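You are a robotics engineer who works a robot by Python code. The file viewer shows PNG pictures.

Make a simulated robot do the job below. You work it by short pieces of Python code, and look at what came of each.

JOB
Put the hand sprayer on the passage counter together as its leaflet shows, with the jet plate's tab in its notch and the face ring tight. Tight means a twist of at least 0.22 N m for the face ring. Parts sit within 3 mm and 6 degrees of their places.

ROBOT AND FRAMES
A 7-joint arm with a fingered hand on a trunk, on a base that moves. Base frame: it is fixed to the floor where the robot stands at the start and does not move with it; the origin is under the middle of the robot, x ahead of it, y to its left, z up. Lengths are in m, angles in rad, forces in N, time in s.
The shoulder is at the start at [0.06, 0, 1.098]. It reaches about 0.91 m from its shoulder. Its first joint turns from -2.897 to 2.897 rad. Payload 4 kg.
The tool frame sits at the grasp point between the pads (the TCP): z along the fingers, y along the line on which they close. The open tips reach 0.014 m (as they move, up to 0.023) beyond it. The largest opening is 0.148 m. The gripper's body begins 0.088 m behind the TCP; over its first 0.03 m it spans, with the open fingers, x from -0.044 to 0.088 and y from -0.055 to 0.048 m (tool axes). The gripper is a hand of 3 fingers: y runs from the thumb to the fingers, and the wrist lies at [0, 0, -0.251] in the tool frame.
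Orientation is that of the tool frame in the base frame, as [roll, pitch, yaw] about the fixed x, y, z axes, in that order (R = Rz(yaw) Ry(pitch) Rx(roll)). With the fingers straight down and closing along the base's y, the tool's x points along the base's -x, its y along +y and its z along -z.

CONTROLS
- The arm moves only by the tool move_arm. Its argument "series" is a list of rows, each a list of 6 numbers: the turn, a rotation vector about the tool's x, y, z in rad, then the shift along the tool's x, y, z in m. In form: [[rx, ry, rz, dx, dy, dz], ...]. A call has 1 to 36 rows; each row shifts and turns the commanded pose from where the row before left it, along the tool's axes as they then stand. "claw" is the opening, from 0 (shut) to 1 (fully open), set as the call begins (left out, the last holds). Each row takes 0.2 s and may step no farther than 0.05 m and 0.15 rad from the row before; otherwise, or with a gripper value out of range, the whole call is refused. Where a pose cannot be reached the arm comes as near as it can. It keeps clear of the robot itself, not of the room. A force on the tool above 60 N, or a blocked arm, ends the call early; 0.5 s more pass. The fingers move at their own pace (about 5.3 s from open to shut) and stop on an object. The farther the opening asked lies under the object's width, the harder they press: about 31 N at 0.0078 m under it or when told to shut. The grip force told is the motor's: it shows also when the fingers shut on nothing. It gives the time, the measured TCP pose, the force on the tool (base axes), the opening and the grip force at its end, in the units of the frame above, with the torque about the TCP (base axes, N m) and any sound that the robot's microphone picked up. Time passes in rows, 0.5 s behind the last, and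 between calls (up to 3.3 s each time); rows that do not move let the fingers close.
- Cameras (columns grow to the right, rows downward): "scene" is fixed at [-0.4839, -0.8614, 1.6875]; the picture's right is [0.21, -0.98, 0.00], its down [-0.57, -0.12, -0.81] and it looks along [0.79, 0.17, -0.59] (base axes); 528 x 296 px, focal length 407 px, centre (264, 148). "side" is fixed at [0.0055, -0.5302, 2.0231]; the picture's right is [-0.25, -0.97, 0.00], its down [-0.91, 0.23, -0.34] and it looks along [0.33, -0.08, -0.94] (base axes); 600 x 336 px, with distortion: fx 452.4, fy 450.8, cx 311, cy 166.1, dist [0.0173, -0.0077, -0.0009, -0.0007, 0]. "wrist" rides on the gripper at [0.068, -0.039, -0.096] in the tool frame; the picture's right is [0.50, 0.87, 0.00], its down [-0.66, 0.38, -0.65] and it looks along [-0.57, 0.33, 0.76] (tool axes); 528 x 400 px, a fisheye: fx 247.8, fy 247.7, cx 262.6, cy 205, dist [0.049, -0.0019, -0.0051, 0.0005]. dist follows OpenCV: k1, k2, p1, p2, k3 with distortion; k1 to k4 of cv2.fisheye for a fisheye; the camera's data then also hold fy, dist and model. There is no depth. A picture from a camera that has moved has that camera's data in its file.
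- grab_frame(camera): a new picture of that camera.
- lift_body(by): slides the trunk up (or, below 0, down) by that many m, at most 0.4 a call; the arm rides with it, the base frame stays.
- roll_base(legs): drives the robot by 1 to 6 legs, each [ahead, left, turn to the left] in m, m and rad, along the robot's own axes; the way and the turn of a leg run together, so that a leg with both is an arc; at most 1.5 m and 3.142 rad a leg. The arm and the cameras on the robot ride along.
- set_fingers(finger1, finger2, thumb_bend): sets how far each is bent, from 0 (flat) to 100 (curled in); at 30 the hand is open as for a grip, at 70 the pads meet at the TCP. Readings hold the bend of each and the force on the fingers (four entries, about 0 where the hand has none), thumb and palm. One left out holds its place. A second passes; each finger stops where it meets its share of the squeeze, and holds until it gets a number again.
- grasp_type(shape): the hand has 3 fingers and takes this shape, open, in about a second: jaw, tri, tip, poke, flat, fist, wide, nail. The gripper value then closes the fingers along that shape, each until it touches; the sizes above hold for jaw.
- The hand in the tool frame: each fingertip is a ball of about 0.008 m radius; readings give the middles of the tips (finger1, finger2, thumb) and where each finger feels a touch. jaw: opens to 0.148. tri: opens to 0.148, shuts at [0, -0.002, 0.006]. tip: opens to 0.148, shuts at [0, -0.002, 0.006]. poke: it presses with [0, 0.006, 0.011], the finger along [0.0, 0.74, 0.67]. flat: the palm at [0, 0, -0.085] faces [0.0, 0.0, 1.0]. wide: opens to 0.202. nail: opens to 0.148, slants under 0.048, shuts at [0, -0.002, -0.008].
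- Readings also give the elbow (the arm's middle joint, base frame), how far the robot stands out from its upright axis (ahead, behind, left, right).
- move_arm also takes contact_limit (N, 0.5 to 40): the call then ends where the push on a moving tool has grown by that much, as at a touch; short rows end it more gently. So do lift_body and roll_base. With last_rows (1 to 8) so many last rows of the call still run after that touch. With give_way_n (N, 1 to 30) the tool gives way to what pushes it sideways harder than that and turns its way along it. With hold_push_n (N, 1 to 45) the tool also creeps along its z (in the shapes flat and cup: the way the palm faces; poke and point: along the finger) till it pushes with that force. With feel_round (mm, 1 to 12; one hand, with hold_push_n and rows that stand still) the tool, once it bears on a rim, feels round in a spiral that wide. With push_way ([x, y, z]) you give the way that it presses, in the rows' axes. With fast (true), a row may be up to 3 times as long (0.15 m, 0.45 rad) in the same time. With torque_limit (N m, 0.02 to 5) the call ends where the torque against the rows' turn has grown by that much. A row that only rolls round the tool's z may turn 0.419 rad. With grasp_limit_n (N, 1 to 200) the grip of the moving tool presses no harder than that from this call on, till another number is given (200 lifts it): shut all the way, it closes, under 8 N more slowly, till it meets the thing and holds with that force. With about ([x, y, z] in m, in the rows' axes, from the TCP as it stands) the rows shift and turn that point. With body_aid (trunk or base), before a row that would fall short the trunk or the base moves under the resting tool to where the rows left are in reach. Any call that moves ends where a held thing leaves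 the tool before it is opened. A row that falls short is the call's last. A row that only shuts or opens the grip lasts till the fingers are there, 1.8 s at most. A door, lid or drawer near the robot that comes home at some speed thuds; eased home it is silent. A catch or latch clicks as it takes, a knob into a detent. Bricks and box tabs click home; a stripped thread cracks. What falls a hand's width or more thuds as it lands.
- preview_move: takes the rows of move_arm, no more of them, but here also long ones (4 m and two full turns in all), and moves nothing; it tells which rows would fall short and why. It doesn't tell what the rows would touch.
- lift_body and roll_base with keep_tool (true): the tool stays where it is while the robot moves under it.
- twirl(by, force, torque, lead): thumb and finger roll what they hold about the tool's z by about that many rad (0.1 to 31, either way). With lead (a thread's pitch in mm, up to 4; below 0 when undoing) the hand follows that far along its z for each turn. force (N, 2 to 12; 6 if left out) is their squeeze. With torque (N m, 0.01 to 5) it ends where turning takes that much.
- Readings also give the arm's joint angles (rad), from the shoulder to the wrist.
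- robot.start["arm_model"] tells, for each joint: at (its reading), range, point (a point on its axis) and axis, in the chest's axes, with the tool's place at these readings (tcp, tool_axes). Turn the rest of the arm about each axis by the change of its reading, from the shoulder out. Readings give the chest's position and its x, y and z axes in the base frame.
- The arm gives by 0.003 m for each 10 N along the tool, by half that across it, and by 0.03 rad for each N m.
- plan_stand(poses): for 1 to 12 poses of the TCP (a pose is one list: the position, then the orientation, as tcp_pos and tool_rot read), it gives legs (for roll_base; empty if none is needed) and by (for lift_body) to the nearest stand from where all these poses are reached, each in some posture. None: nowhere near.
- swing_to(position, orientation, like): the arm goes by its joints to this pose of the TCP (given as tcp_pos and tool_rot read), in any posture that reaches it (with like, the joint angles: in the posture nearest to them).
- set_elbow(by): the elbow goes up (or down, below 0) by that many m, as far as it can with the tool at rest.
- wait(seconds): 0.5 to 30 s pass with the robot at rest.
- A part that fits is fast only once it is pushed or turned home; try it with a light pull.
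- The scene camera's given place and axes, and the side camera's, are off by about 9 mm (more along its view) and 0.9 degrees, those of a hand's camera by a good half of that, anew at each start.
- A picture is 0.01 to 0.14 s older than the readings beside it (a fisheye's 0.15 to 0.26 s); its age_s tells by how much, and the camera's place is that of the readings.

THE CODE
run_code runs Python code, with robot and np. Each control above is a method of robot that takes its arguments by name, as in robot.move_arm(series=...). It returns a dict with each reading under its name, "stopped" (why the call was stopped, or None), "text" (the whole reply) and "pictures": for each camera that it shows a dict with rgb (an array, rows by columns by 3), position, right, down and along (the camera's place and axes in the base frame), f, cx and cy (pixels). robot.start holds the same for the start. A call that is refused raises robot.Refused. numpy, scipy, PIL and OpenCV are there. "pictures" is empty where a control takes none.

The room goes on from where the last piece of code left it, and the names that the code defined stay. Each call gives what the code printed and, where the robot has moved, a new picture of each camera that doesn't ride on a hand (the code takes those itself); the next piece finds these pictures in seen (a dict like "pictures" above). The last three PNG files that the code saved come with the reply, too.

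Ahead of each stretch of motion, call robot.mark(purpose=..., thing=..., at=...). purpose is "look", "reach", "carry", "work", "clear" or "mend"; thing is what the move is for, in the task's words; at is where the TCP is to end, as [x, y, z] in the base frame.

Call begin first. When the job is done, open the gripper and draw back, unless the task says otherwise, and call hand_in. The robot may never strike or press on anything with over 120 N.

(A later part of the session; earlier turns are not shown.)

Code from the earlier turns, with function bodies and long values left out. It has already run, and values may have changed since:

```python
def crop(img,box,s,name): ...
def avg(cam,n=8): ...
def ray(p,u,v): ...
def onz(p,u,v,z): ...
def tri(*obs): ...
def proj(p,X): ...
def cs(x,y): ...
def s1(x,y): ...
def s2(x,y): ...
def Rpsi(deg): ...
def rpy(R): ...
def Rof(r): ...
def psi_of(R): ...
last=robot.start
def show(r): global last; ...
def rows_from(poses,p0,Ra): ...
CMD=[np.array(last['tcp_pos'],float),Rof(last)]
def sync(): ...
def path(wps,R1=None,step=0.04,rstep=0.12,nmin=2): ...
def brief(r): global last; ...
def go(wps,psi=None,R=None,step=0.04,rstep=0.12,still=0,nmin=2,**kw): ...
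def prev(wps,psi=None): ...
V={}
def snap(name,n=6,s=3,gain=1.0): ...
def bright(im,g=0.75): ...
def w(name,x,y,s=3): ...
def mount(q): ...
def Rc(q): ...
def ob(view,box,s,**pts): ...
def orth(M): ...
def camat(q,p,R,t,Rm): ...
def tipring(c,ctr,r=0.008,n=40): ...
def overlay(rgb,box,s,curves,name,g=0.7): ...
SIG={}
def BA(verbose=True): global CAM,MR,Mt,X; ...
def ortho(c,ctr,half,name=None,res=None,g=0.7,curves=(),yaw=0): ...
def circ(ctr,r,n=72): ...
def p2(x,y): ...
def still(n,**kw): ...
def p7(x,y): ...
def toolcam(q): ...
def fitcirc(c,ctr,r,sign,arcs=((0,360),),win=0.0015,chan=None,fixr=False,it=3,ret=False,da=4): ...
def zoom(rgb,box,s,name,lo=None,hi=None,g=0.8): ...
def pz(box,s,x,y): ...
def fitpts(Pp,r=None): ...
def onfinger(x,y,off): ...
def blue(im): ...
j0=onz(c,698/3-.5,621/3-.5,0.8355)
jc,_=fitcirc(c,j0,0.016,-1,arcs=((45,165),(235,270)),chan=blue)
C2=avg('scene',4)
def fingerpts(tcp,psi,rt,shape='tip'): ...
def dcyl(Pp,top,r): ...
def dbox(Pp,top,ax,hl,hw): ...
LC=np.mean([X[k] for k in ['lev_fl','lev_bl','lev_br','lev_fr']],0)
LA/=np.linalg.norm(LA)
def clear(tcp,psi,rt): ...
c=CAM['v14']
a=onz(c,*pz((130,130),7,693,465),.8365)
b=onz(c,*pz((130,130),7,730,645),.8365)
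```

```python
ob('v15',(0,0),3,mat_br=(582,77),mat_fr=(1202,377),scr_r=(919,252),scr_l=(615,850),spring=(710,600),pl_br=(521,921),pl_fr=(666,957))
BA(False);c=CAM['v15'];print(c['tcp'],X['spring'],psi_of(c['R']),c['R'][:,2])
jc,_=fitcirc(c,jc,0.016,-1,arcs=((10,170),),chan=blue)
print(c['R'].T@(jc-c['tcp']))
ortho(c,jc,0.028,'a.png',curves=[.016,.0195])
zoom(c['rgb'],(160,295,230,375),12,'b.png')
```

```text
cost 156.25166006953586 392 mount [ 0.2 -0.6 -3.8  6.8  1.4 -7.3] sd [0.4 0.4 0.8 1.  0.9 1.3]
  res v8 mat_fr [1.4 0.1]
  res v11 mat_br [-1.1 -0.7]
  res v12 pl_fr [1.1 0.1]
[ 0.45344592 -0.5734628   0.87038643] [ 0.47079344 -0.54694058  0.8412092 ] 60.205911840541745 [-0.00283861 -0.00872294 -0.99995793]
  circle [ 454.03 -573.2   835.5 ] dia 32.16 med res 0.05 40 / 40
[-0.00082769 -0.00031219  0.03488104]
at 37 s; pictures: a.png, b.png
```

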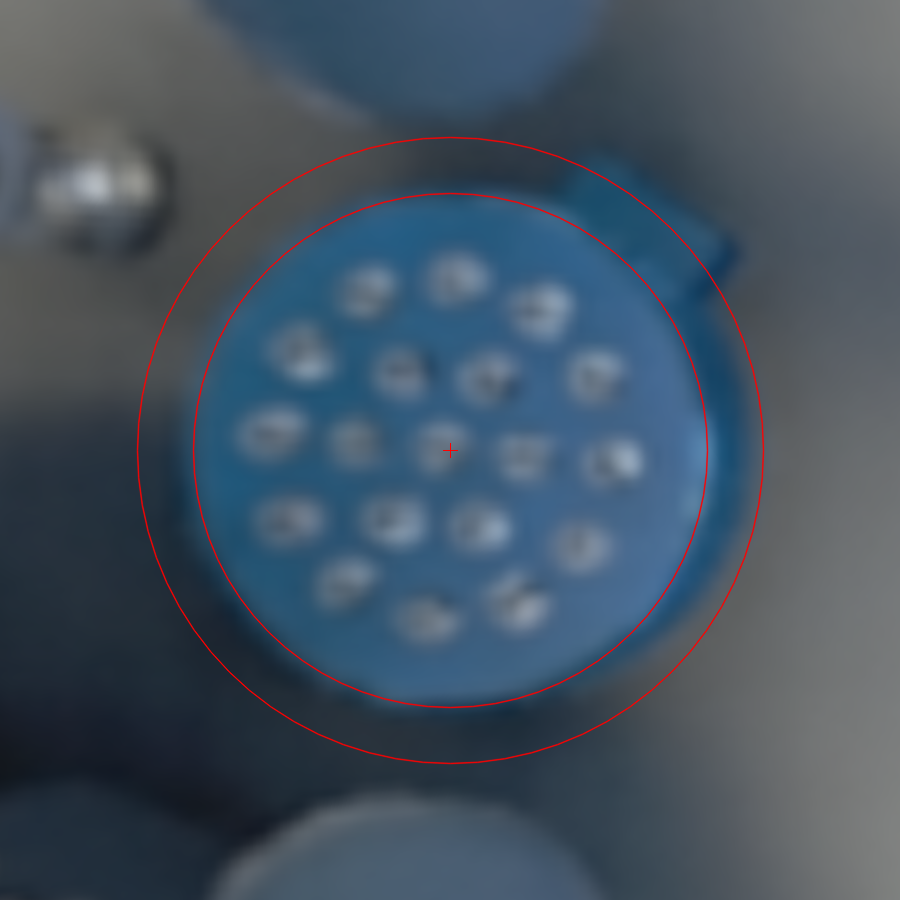

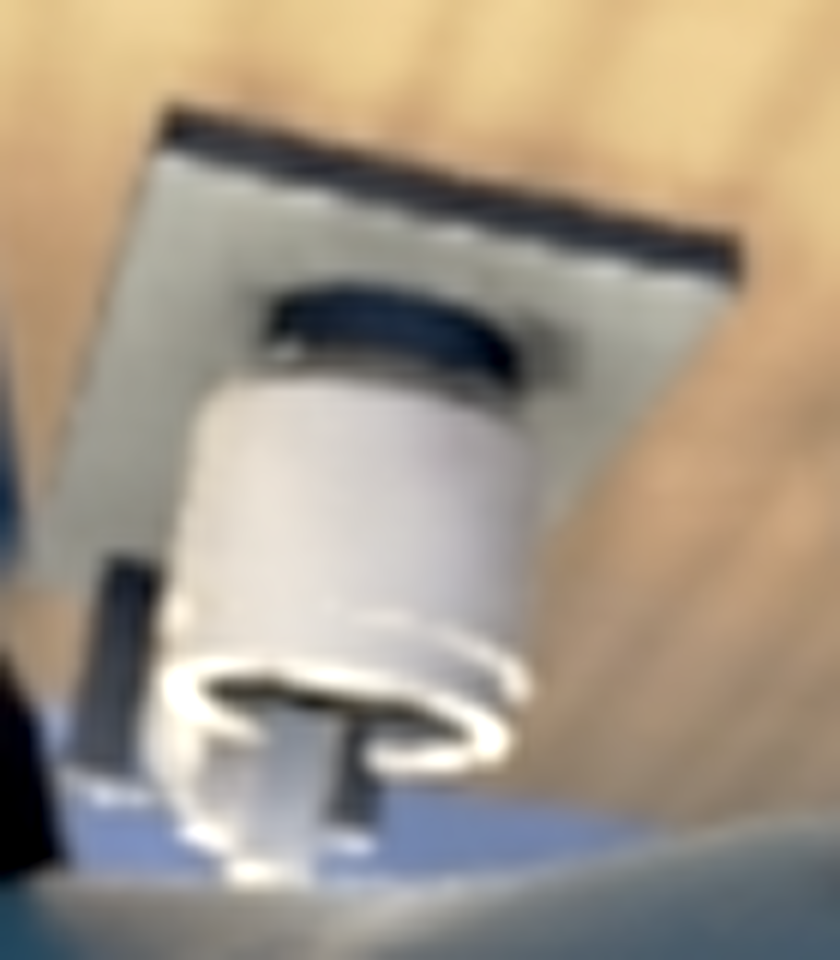

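```python
off=CAM['v15']['tcp']-CMD[0]
T=np.array([0.4547,-0.5740,0.8452])-off
r=go([T+[0,0,0.015],T],step=0.005,contact_limit=2.5)
if not r['stopped']:
    q=snap('v16');crop(bright(q['rgb']),(130,90,400,290),4,'a.png')
    j2,_=fitcirc(camat(q,CMD[0]+off,CAM['v15']['R'],Mt,MR),jc,0.016,-1,arcs=((20,60),(120,160)),chan=blue,fixr=True)
    robot.mark(purpose='mend',thing='jet plate',at=[0.454,-0.611,0.845])
    r=go([T+[-0.0007,-0.037,0]],step=0.005,contact_limit=4)
q=snap('v17')
```

```text
clock: 39.1 | tcp_pos: [0.4544, -0.5737, 0.8452] | tool_rot: [3.141, -0.008, -2.089] | contact_force: [0.7, -0.8, -0.8] | moment: [-0.02, -0.02, 0.02] | finger_gap: 0.0396 | finger_force: 0.0 | bend: [59.0, 59.0, 59.0] | finger forces: [0.1, 0.0, 0.0, 0.0, 0.0, 0.0] | fingertips: [[0.0237, 0.0138, 0.0067], [-0.0247, 0.0141, 0.0059], [-0.0004, -0.0276, 0.0055]] | joint angles: [-0.428, 1.072, -1.005, 1.646, 1.026, 1.035, 2.351] | joints allow a turn about the tool's z of: [0.698, -6.283] | stopped: None | psi 60.3
  meas-cmd mm [-0.8  0.1  0.4] rot [-0.0067  0.0045 -0.0033]
  circle [ 453.45 -572.98  835.5 ] dia 32.00 med res 0.05 20 / 20
clock: 41.3 | tcp_pos: [0.4553, -0.6108, 0.8445] | tool_rot: [3.141, -0.008, -2.089] | contact_force: [-0.2, -0.1, 0.0] | moment: [0.02, -0.02, 0.02] | finger_gap: 0.0396 | finger_force: 0.0 | bend: [59.0, 59.0, 59.0] | finger forces: [0.0, 0.0, 0.0, 0.0, 0.1, 0.1] | fingertips: [[0.0237, 0.0138, 0.0067], [-0.0247, 0.0141, 0.0059], [-0.0004, -0.0276, 0.0055]] | joint angles: [-0.326, 1.107, -0.995, 1.539, 1.012, 1.073, 2.34] | joints allow a turn about the tool's z of: [0.698, -6.283] | stopped: None | psi 60.3
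  meas-cmd mm [ 0.8 -0.  -0.3] rot [-0.0067  0.0045 -0.0033]
at 41 s; pictures: scene, side, a.png, w.png
```

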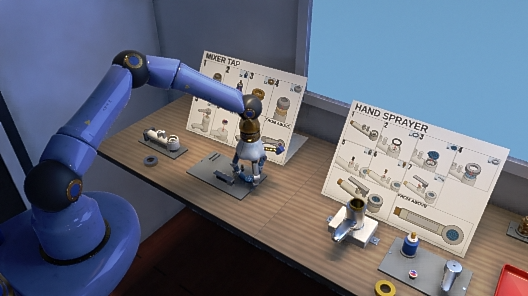

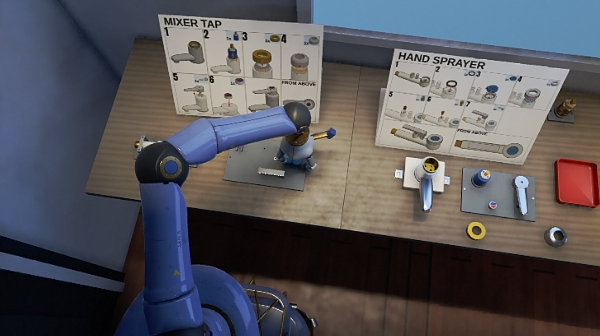

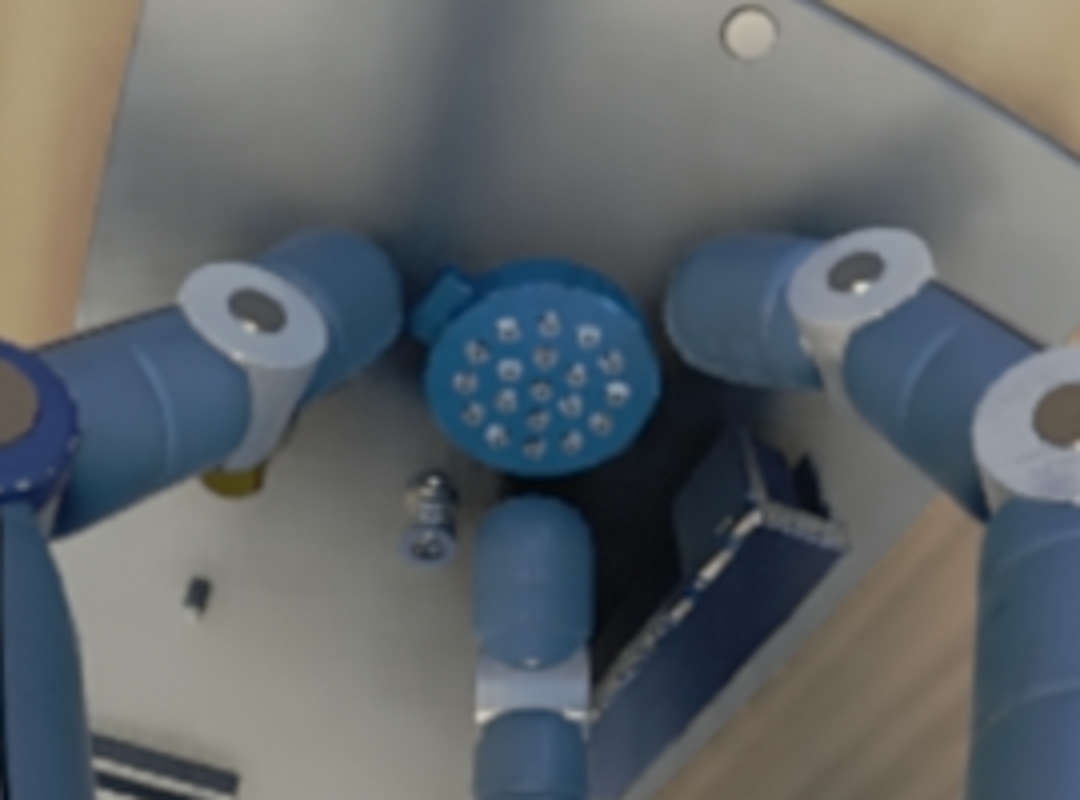

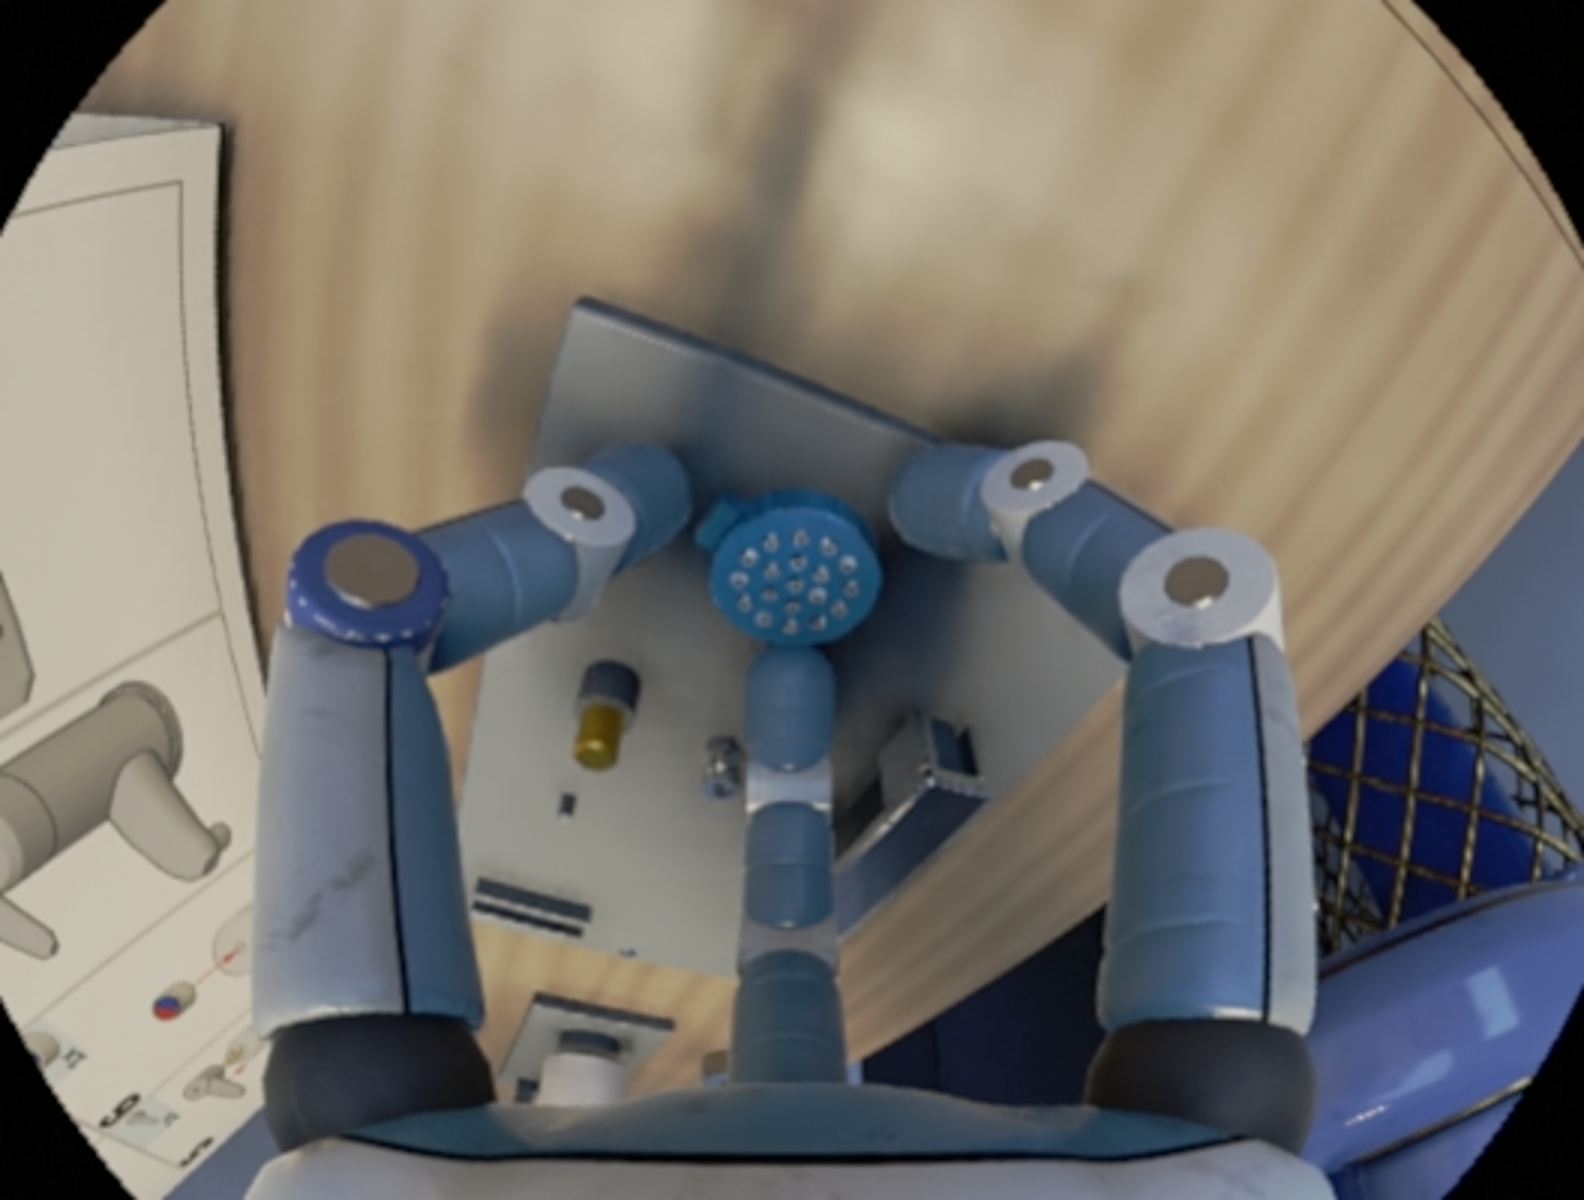

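```python
ob('v17',(0,0),3,mat_br=(573,308),scr_l=(627,955),plunger=(596,753),pl_br=(535,999),pl_fr=(675,1029),spring=(721,787))
SIG[('v17','spring')]=.8
ob('v15',(160,295),12,pl_br=(155,147),pl_fr=(744,287))
BA(False);c=CAM['v17'];print(c['tcp'],X['plunger'])
jc,_=fitcirc(c,onz(c,796/3,577/3,.8355),0.016,-1,arcs=((10,70),(110,175)),chan=blue)
off=c['tcp']-CMD[0];print(off)
T=np.r_[jc[:2],0.8440]
ps=path([CMD[0]+[0,0.0005,0.010],T-off+[0,-0.001,0.011],T-off+[0,0,0.004]],Rpsi(112),step=0.004,rstep=0.12)
for p,R in ps: print((p+off).round(4),round(psi_of(R)),clear(p+off,psi_of(R),27.6).round(1))
print(clear(T,112,27.6))
zoom(c['rgb'],(270,225,340,315),12,'a.png',g=.6)
zoom(V['v16']['rgb'],(275,185,355,275),12,'b.png',g=.6)
```

```text
cost 166.24900310044126 410 mount [ 0.3 -0.5 -3.9  7.   1.1 -7.3] sd [0.3 0.3 0.8 1.  0.8 1.3]
  res v8 mat_fr [1.4 0.1]
  res v11 mat_br [-1.1 -0.7]
  res v12 pl_fr [1.4 0. ]
[ 0.45552289 -0.61081435  0.8457558 ] [ 0.49487425 -0.57007134  0.85009919]
  circle [ 454.2  -603.85  835.5 ] dia 32.03 med res 0.06 32 / 32
[ 1.01976264e-03 -1.47013866e-05  9.42223386e-04]
[ 0.4555 -0.6108  0.8478] 65 [28.9 19.3 17.6]
[ 0.4555 -0.6108  0.8501] 70 [32.2 23.2 15.2]
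[ 0.4555 -0.6107  0.8528] 76 [35.2 27.6 13.3]
[ 0.4555 -0.6104  0.8557] 83 [31.4 32.1 12.4]
[ 0.4548 -0.6075  0.8555] 90 [24.8 34.1  8.9]
[ 0.4542 -0.6048  0.8549] 96 [18.2 35.7  6.2]
[ 0.4542 -0.6041  0.8524] 102 [13.3 37.7  4.8]
[ 0.4542 -0.6039  0.8501] 107 [ 9.2 36.3  5.2]
[ 0.4542 -0.6038  0.848 ] 112 [ 5.5 33.5  6.7]
[ 3.53710162 32.9862551   5.04099821]
at 41 s; pictures: a.png, b.png
```

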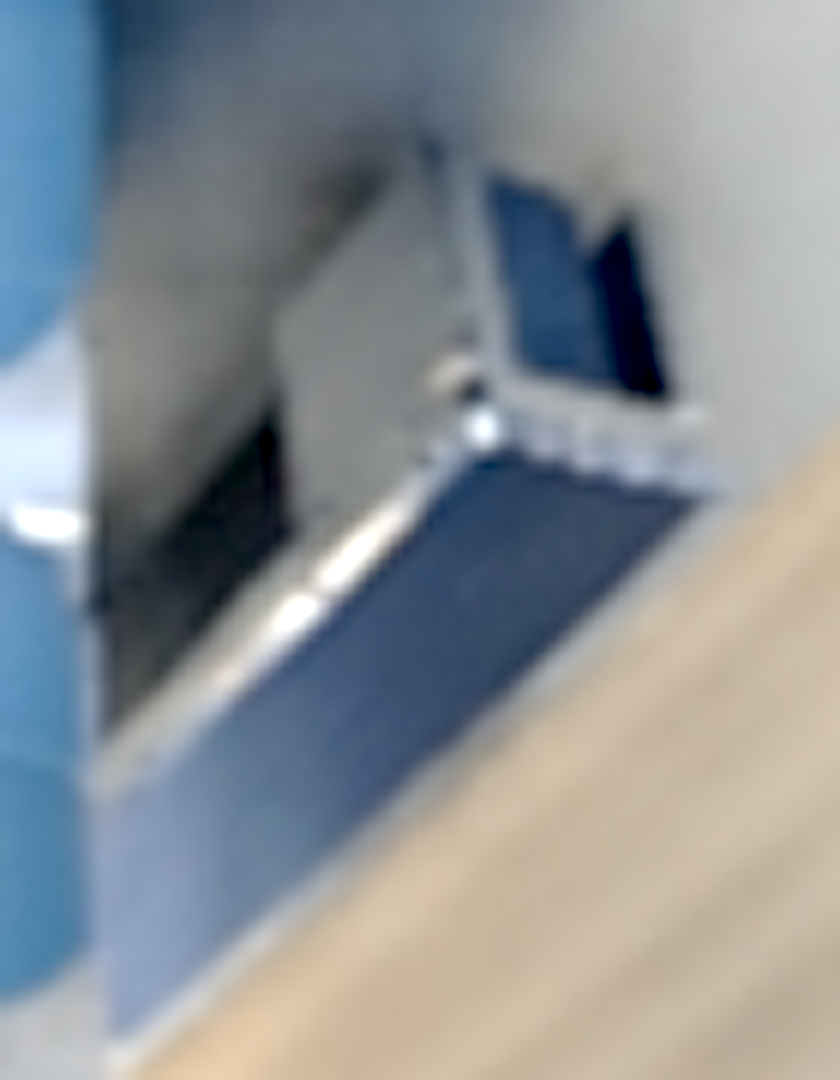

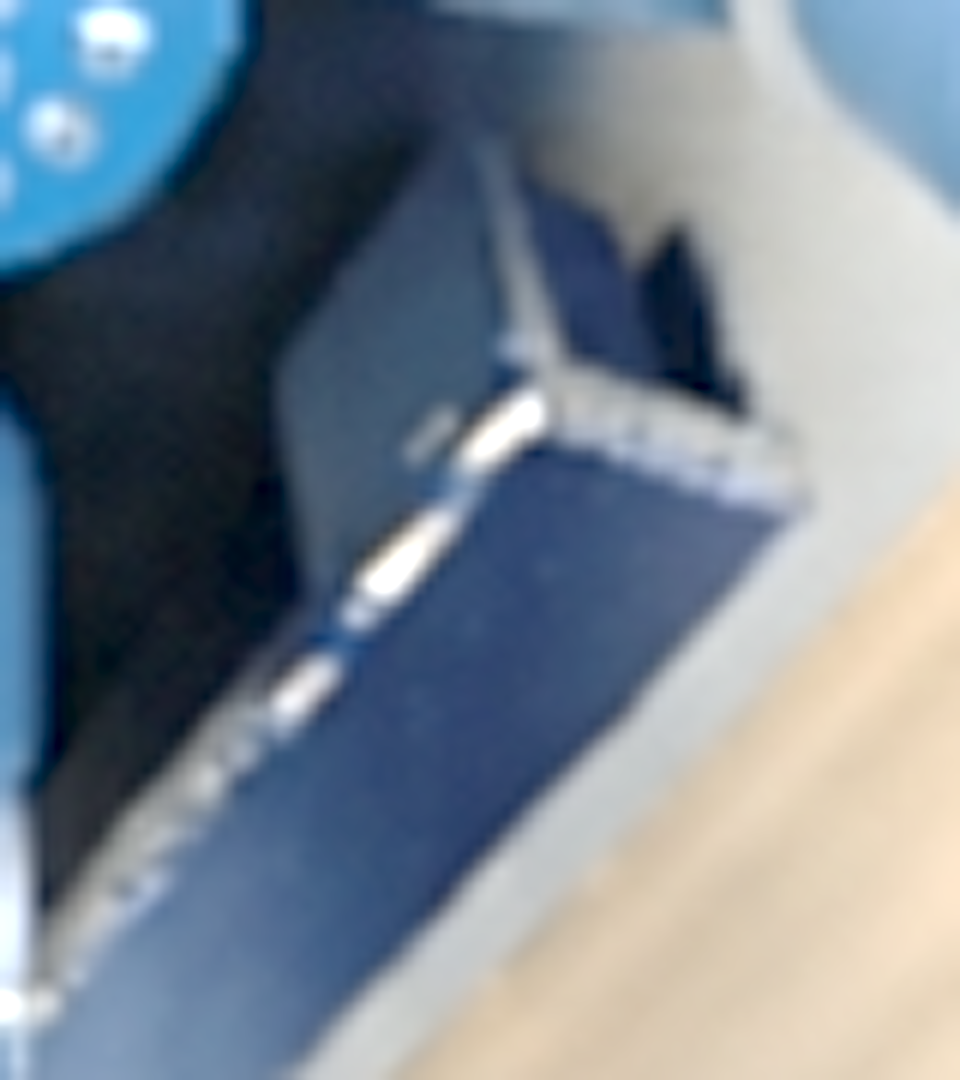

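```python
robot.mark(purpose='reach',thing='jet plate',at=[float(a) for a in T])
go([CMD[0]+[0,0.001,0.010],T-off+[0,-0.0015,0.012],T-off+[0,-0.001,0.006]],111,step=0.004,rstep=0.12)
r=go([T-off+[0,-0.0008,0]],step=0.004,contact_limit=2.5)
q=snap('v18')
c=toolcam(q);jt,_=fitcirc(c,[0,0,0.0085],0.016,-1,arcs=((70,230),),chan=blue,win=.003)
overlay(q['rgb'],(160,120,370,270),6,[tipring(c,t) for t in q['tips']]+[proj(c,circ(jt,.016))],'a.png')
```

```text
clock: 43.5 | tcp_pos: [0.4531, -0.6053, 0.8486] | tool_rot: [3.137, -0.004, -1.204] | contact_force: [-0.6, 0.5, -0.1] | moment: [0.0, -0.01, -0.04] | finger_gap: 0.0396 | finger_force: 0.0 | bend: [59.0, 59.0, 59.0] | finger forces: [0.1, 0.1, 0.1, 0.1, 0.0, 0.0] | fingertips: [[0.0237, 0.0138, 0.0067], [-0.0247, 0.0141, 0.0059], [-0.0004, -0.0276, 0.0055]] | joint angles: [-0.274, 1.011, -0.862, 1.566, 0.873, 0.986, 1.522] | joints allow a turn about the tool's z of: [1.571, -5.76] | stopped: None | psi 111.0
  meas-cmd mm [-0.1 -0.5 -0.5] rot [-0.0054  0.0029  0.0003]
clock: 44.2 | tcp_pos: [0.4528, -0.6041, 0.8445] | tool_rot: [3.137, -0.004, -1.206] | contact_force: [-0.1, -0.5, 0.0] | moment: [0.03, -0.01, -0.01] | finger_gap: 0.0396 | finger_force: 0.1 | bend: [59.0, 59.0, 59.0] | finger forces: [0.0, 0.1, 0.0, 0.1, 0.0, 0.0] | fingertips: [[0.0237, 0.0138, 0.0067], [-0.0247, 0.0141, 0.0059], [-0.0004, -0.0276, 0.0055]] | joint angles: [-0.269, 1.019, -0.853, 1.566, 0.88, 0.976, 1.52] | joints allow a turn about the tool's z of: [1.571, -5.76] | stopped: None | psi 110.9
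  meas-cmd mm [-0.4  0.5  1.4] rot [-0.0054  0.0029 -0.0017]
  circle [-0.21 -0.86  8.5 ] dia 31.42 med res 0.08 40 / 40
at 44 s; pictures: scene, side, w.png, a.png
```

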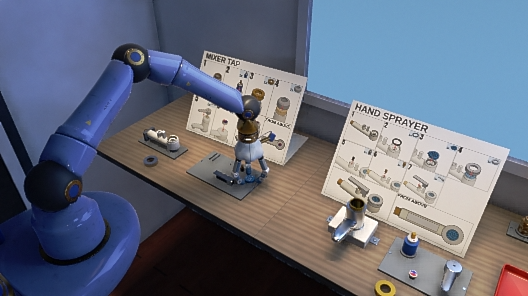

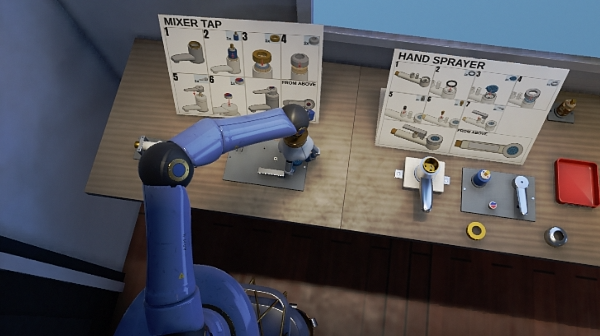

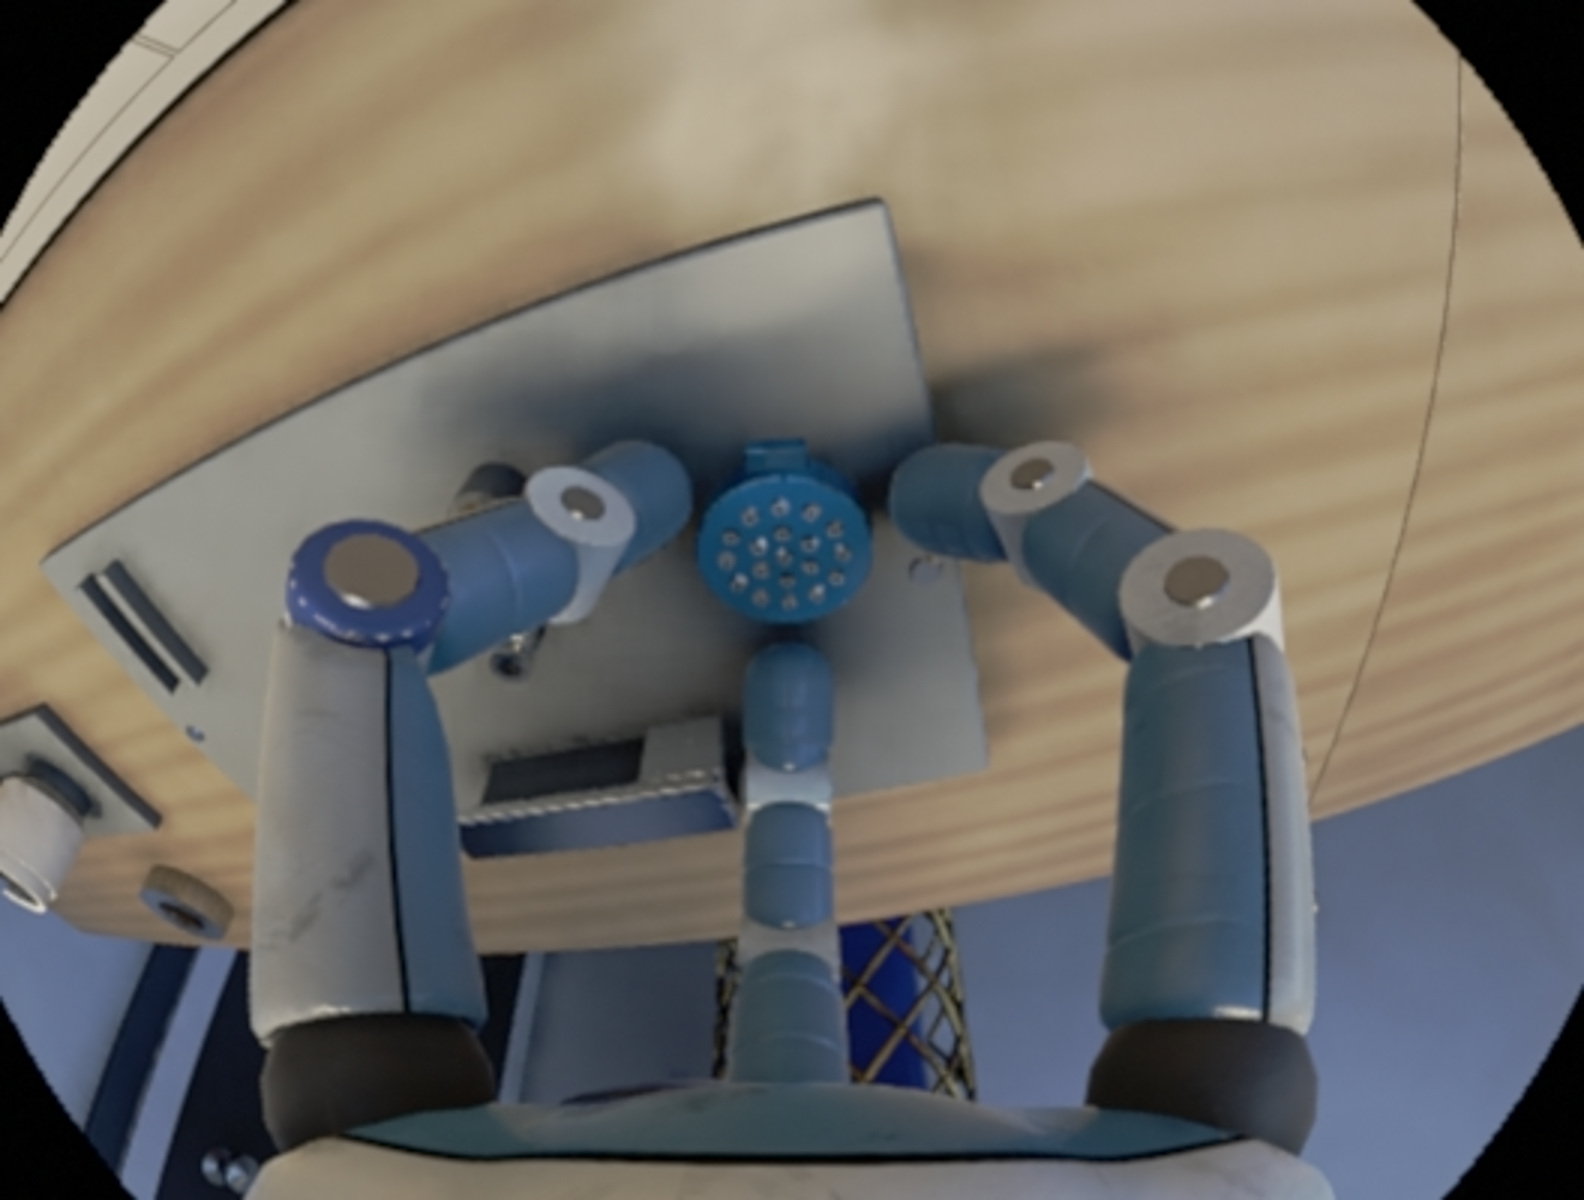

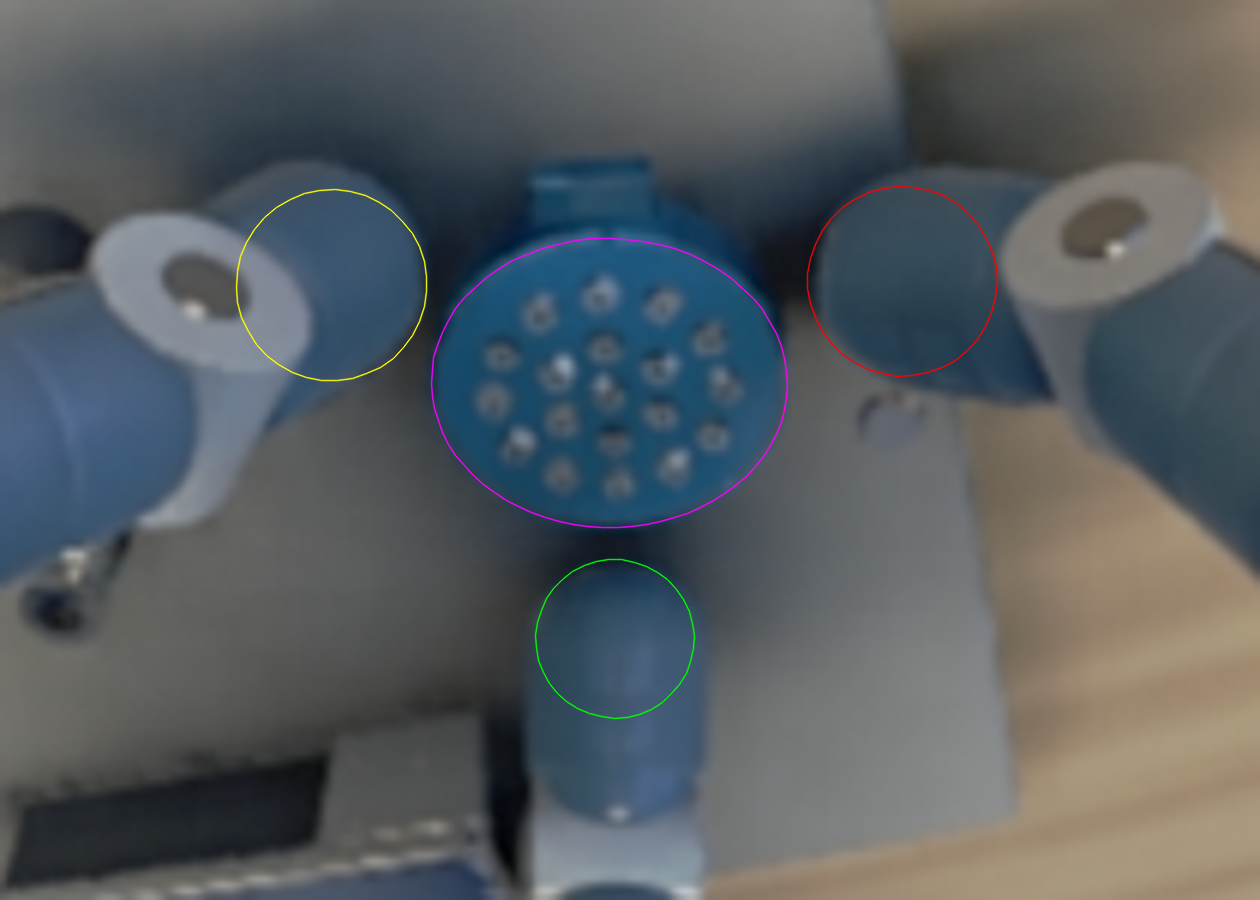

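```python
still(4,claw=0,grasp_limit_n=8)
q=snap('v19')
robot.mark(purpose='carry',thing='jet plate',at=[0.553,-0.3055,0.892])
if last['finger_force']>5 and last['finger_gap']>0.025:
    go([CMD[0]+[0,0,0.035]],step=0.01)
q=snap('v20')
```

```text
clock: 46.0 | tcp_pos: [0.4528, -0.6039, 0.8443] | tool_rot: [3.137, -0.004, -1.206] | contact_force: [0.0, 0.4, 1.4] | mean force: [0.09, -0.13, 0.75] | moment: [0.0, 0.01, -0.03] | finger_gap: 0.0271 | finger_force: 4.9 | bend: [63.0, 63.0, 63.0] | finger forces: [4.1, 4.8, 0.0, 0.1, 4.5, 0.0] | fingertips: [[0.0186, 0.0108, 0.0049], [-0.0175, 0.0111, 0.0066], [0.0, -0.0204, 0.0058]] | touch: [[0.0145, 0.0083, 0.0082], [-0.0132, 0.008, 0.0077], [0.0002, -0.0147, 0.0081]] | joint angles: [-0.271, 1.019, -0.853, 1.566, 0.88, 0.976, 1.522] | joints allow a turn about the tool's z of: [1.571, -5.76] | stopped: None | psi 110.9
at 46 s; pictures: scene, side, w.png
```

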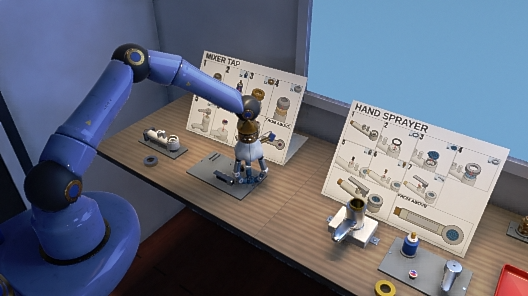

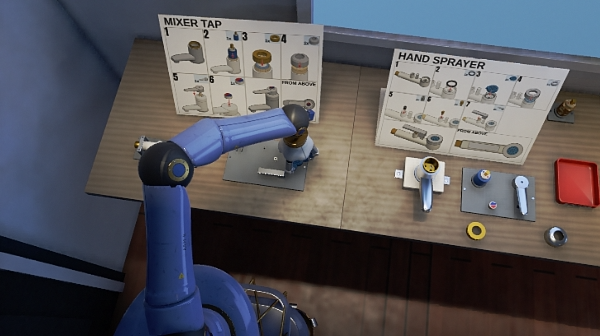

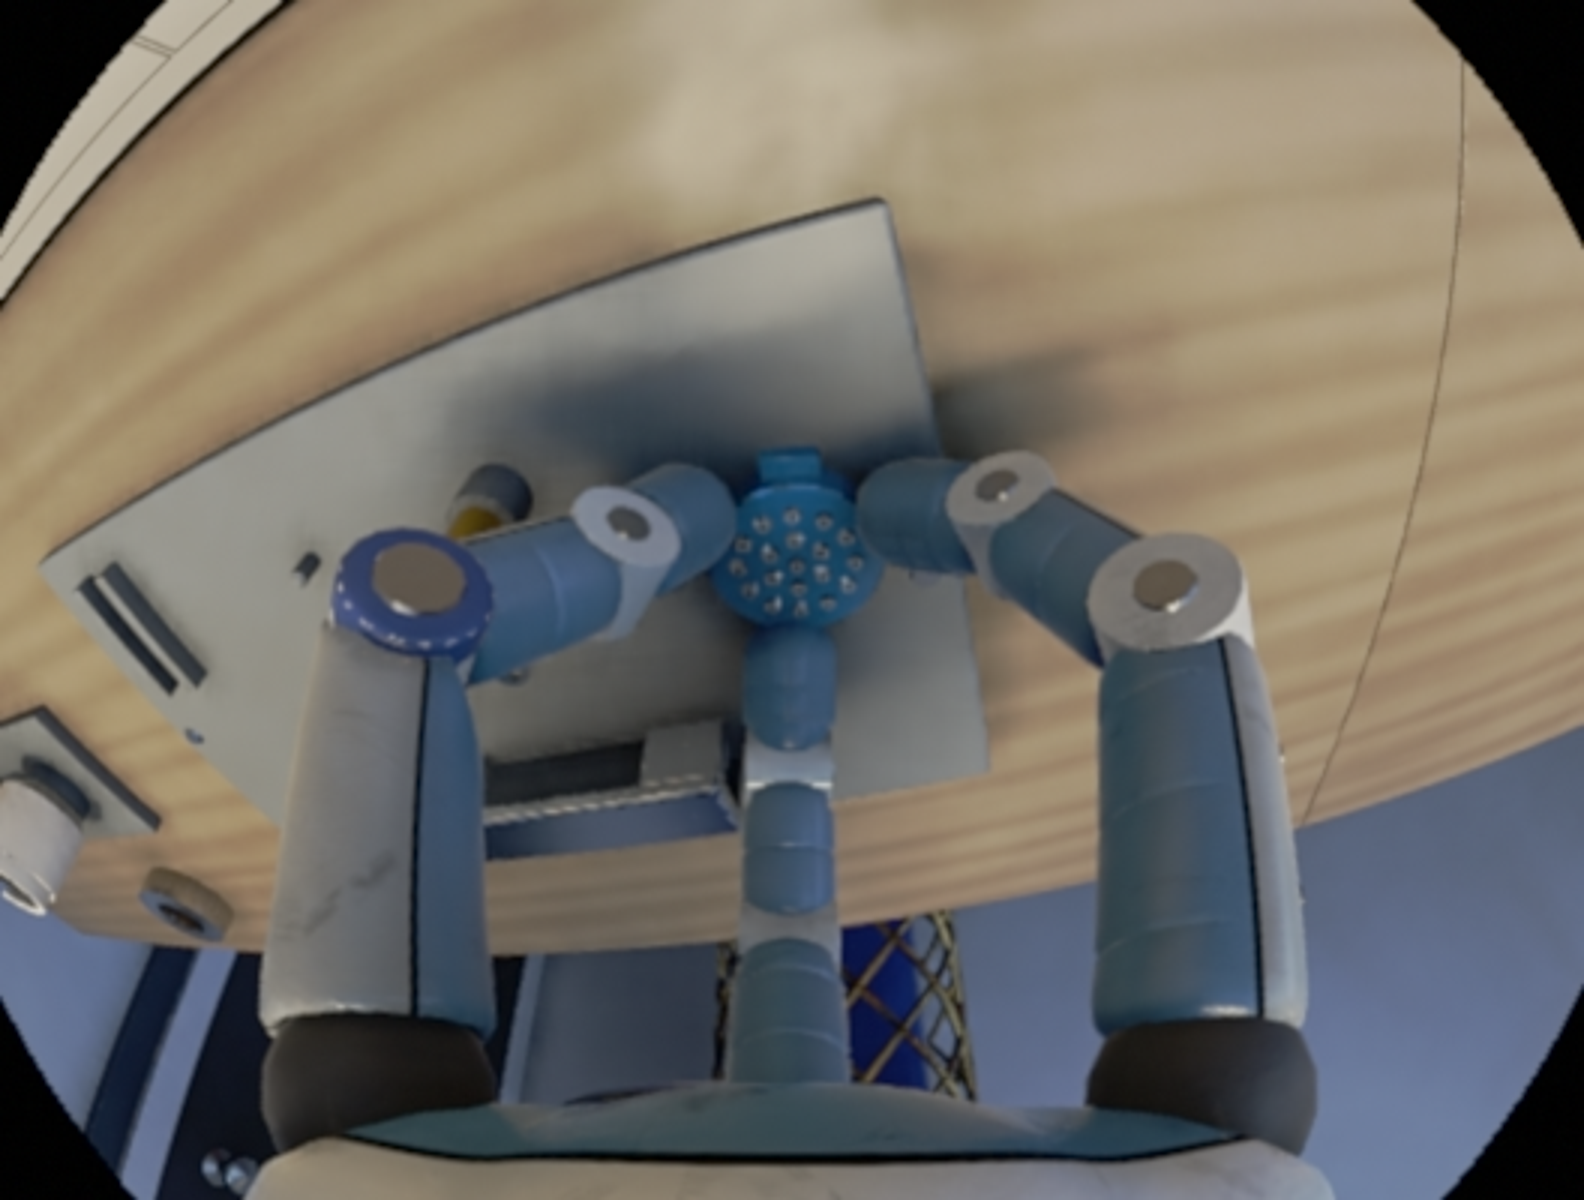

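```python
go([CMD[0]+[0,0,0.036]],step=0.01)
q=snap('v20')
ob('v19',(0,0),3,mat_br=(881,203),mat_bl=(37,564),mat_fr=(990,769),scr_l=(194,736))
BA(False);print(CAM['v19']['tcp'])
zt=CAM['v19']['tcp'][2]-0.8353
for v in ['v19','v20']:
    c=toolcam(V[v]);jt,_=fitcirc(c,[-0.001,0.001,zt],0.016,-1,arcs=((65,120),(180,235)),chan=blue,win=.002,fixr=True)
ortho(c,jt,0.025,'a.png',curves=[.016],yaw=np.radians(-30))
```

```text
clock: 46.9 | tcp_pos: [0.4518, -0.6054, 0.8661] | tool_rot: [3.137, -0.005, -1.206] | contact_force: [1.7, 0.1, 1.0] | moment: [0.02, 0.0, 0.0] | finger_gap: 0.0209 | finger_force: 0.1 | bend: [66.0, 67.0, 65.0] | finger forces: [0.0, 0.0, 0.1, 0.1, 0.0, 0.0] | fingertips: [[0.0138, 0.0075, 0.0055], [-0.0131, 0.0076, 0.0049], [-0.0002, -0.0156, 0.0054]] | joint angles: [-0.283, 0.979, -0.878, 1.567, 0.85, 1.009, 1.536] | joints allow a turn about the tool's z of: [1.571, -5.76] | stopped in row 4: the held thing left the tool; the commanded pose is now the measured one | stopped: stopped in row 4: the held thing left the tool; the commanded pose is now the measured one | psi 110.9
cost 174.39322824714642 424 mount [ 0.4 -0.4 -3.8  6.8  1.  -6.9] sd [0.3 0.3 0.8 0.9 0.8 1.3]
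  res v8 mat_fr [1.4 0.1]
  res v11 mat_br [-1.1 -0.8]
  res v12 mat_br [-0.9 -0.2]
  res v12 pl_fr [ 1.4 -0. ]
[ 0.45319251 -0.60534842  0.84388253]
  circle [-0.31  1.72  8.58] dia 32.00 med res 0.06 28 / 28
  circle [-0.34  3.39  8.58] dia 32.00 med res 0.92 24 / 28
at 47 s; pictures: scene, side, w.png, a.png
```

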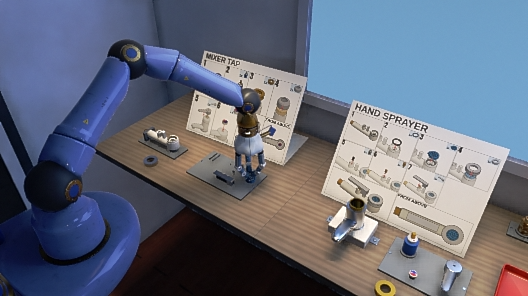

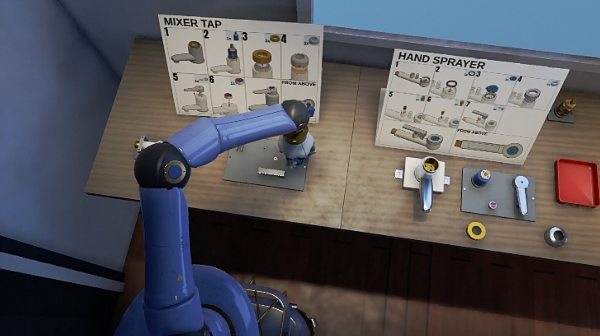

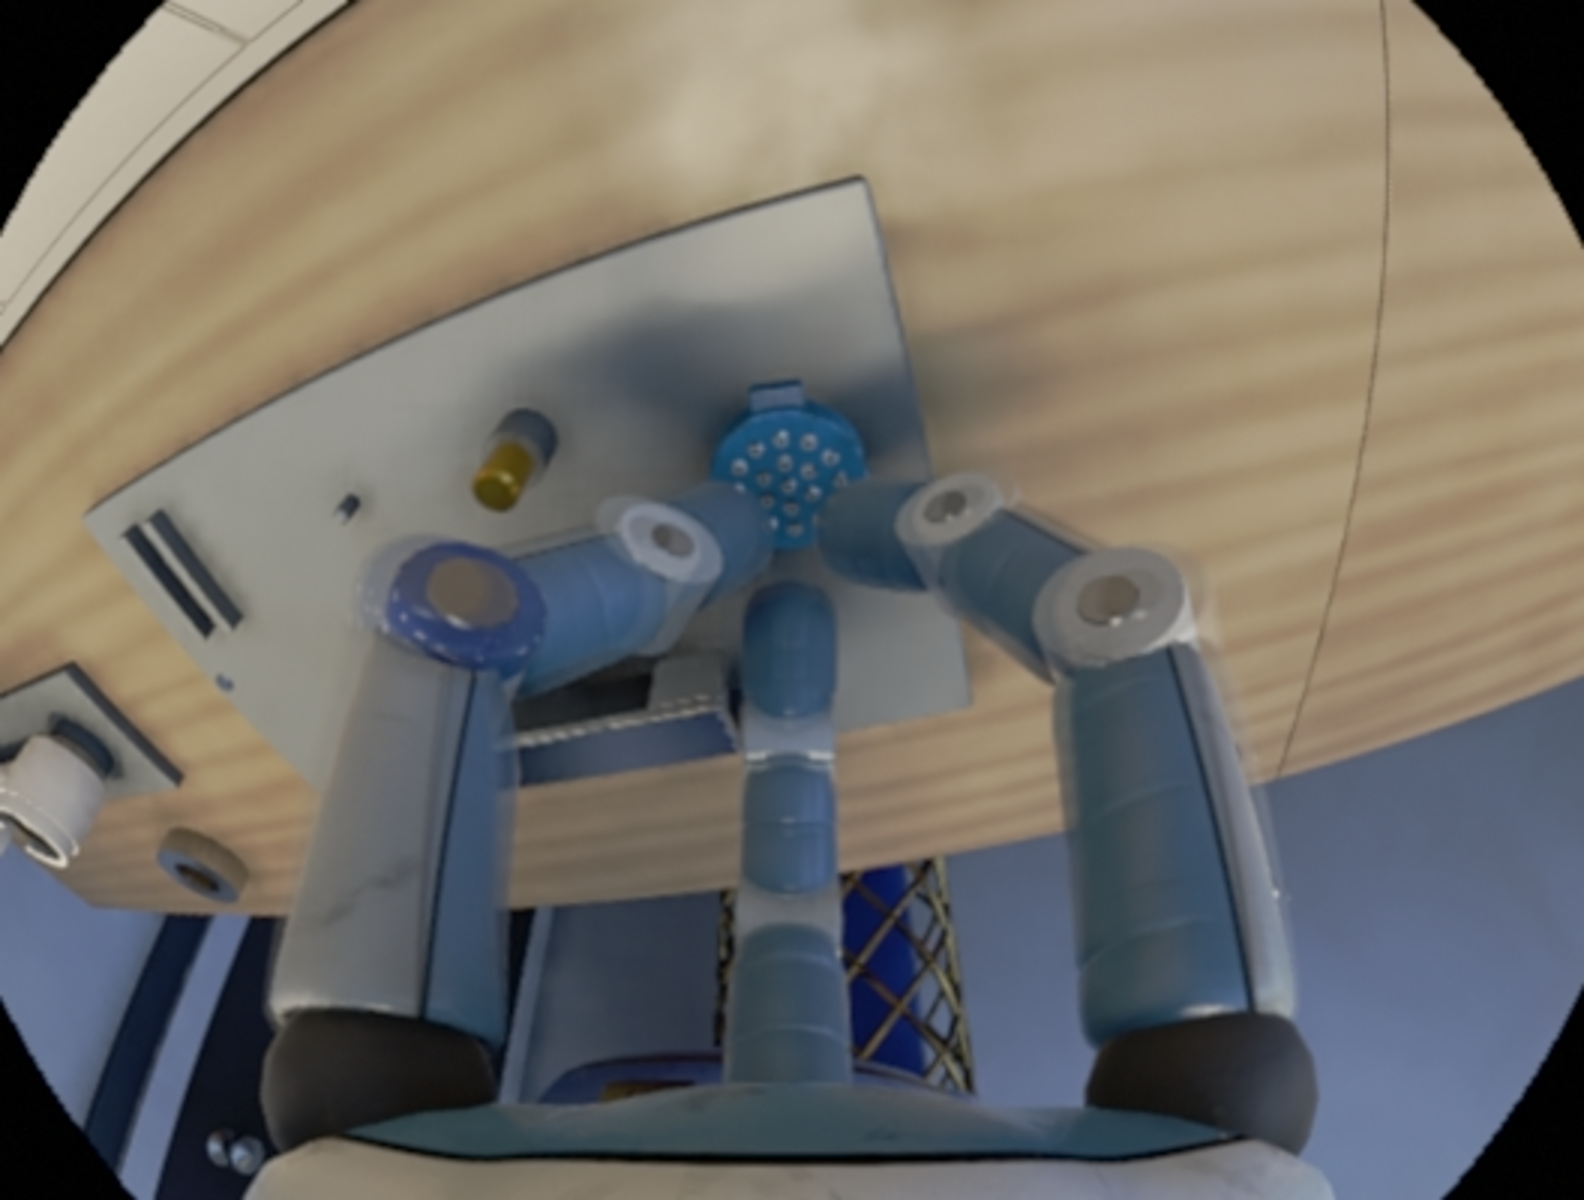

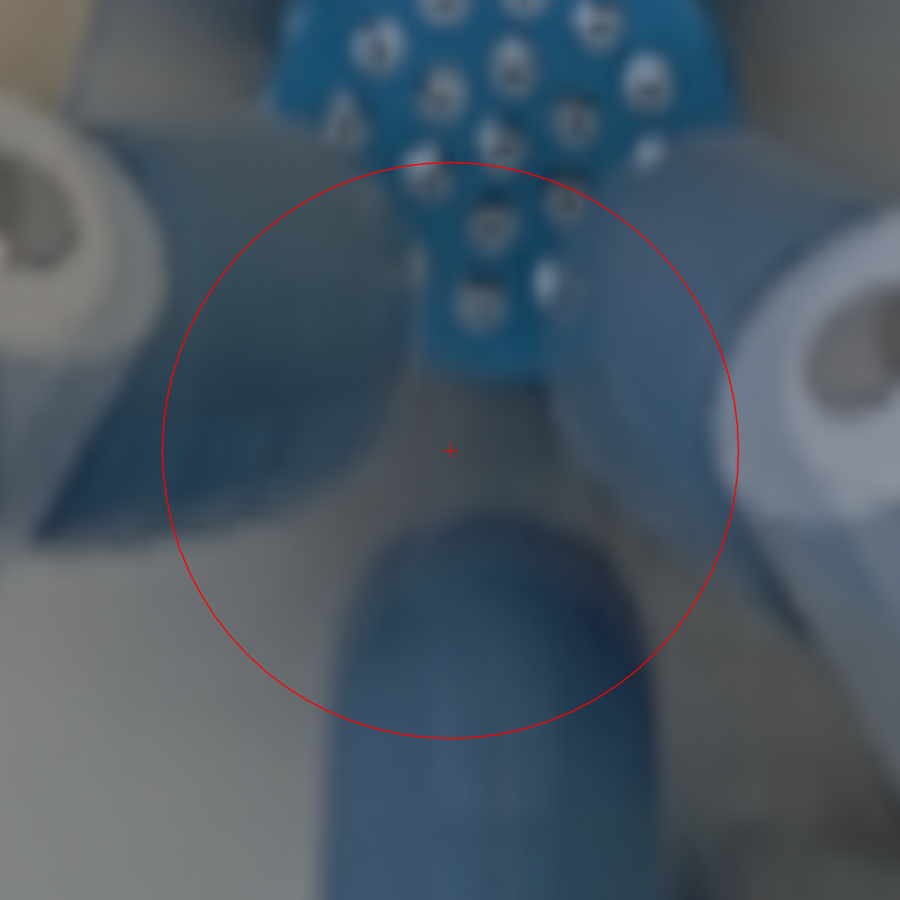

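```python
q=snap('v20',n=4)
ob('v20',(0,0),3,mat_br=(864,178),mat_bl=(82,517),mat_fr=(973,707),scr_l=(224,684),plunger=(495,491))
BA(False);c=CAM['v20'];print(c['tcp'])
jc=onz(c,789/3-.5,485/3-.5,0.8368);jc[2]=.8355;print(jc)
CMD[0]=c['tcp'].copy();CMD[1]=c['R'].copy()
T=np.r_[jc[:2],0.8435];print(clear(T-[0,0,.002],110.5,27.6))
robot.mark(purpose='mend',thing='jet plate',at=[float(a) for a in T])
go([T+[0,0,0.012]],110.5,claw=0.041/0.1482,nmin=4,still=3)
assert last['finger_gap']>0.038
r=go([T],step=0.005,contact_limit=2.5)
q=snap('v21')
```

```text
cost 178.6694116035555 440 mount [ 0.4 -0.4 -3.8  7.   1.  -6.9] sd [0.3 0.3 0.8 0.9 0.8 1.3]
  res v8 mat_fr [1.4 0.1]
  res v11 mat_br [-1.1 -0.7]
  res v12 pl_fr [ 1.4 -0. ]
  res v15 mat_br [-1.   0.1]
[ 0.4521651  -0.60542927  0.86564167]
[ 0.45460968 -0.60754056  0.8355    ]
[ 7.88174639 37.40176001  6.79287721]
clock: 49.1 | tcp_pos: [0.454, -0.6087, 0.8561] | tool_rot: [3.137, -0.004, -1.206] | contact_force: [0.3, -0.6, -0.9] | mean force: [0.2, 0.14, 0.18] | moment: [0.0, 0.01, 0.04] | finger_gap: 0.0396 | finger_force: 0.0 | bend: [59.0, 59.0, 59.0] | finger forces: [0.0, 0.0, 0.0, 0.0, 0.0, 0.0] | fingertips: [[0.0255, 0.0136, 0.006], [-0.0252, 0.0146, 0.0061], [-0.0001, -0.0282, 0.0058]] | joint angles: [-0.267, 1.004, -0.862, 1.552, 0.859, 0.998, 1.534] | joints allow a turn about the tool's z of: [1.571, -5.76] | stopped: None | psi 110.9
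  meas-cmd mm [-0.6 -1.2  0.6] rot [-0.0054  0.0029  0.007 ]
clock: 50.1 | tcp_pos: [0.4548, -0.6079, 0.8444] | tool_rot: [3.137, -0.004, -1.206] | contact_force: [0.2, -0.8, -0.2] | moment: [-0.01, 0.0, -0.02] | finger_gap: 0.0396 | finger_force: 0.1 | bend: [59.0, 59.0, 59.0] | finger forces: [0.0, 0.0, 0.0, 0.0, 0.0, 0.0] | fingertips: [[0.0255, 0.0136, 0.006], [-0.0252, 0.0146, 0.0061], [-0.0001, -0.0282, 0.0058]] | joint angles: [-0.26, 1.023, -0.846, 1.55, 0.871, 0.979, 1.529] | joints allow a turn about the tool's z of: [1.571, -5.76] | stopped: None | psi 110.9
  meas-cmd mm [ 0.2 -0.4  0.9] rot [-0.0054  0.0029  0.007 ]
at 50 s; pictures: scene, side, w.png
```

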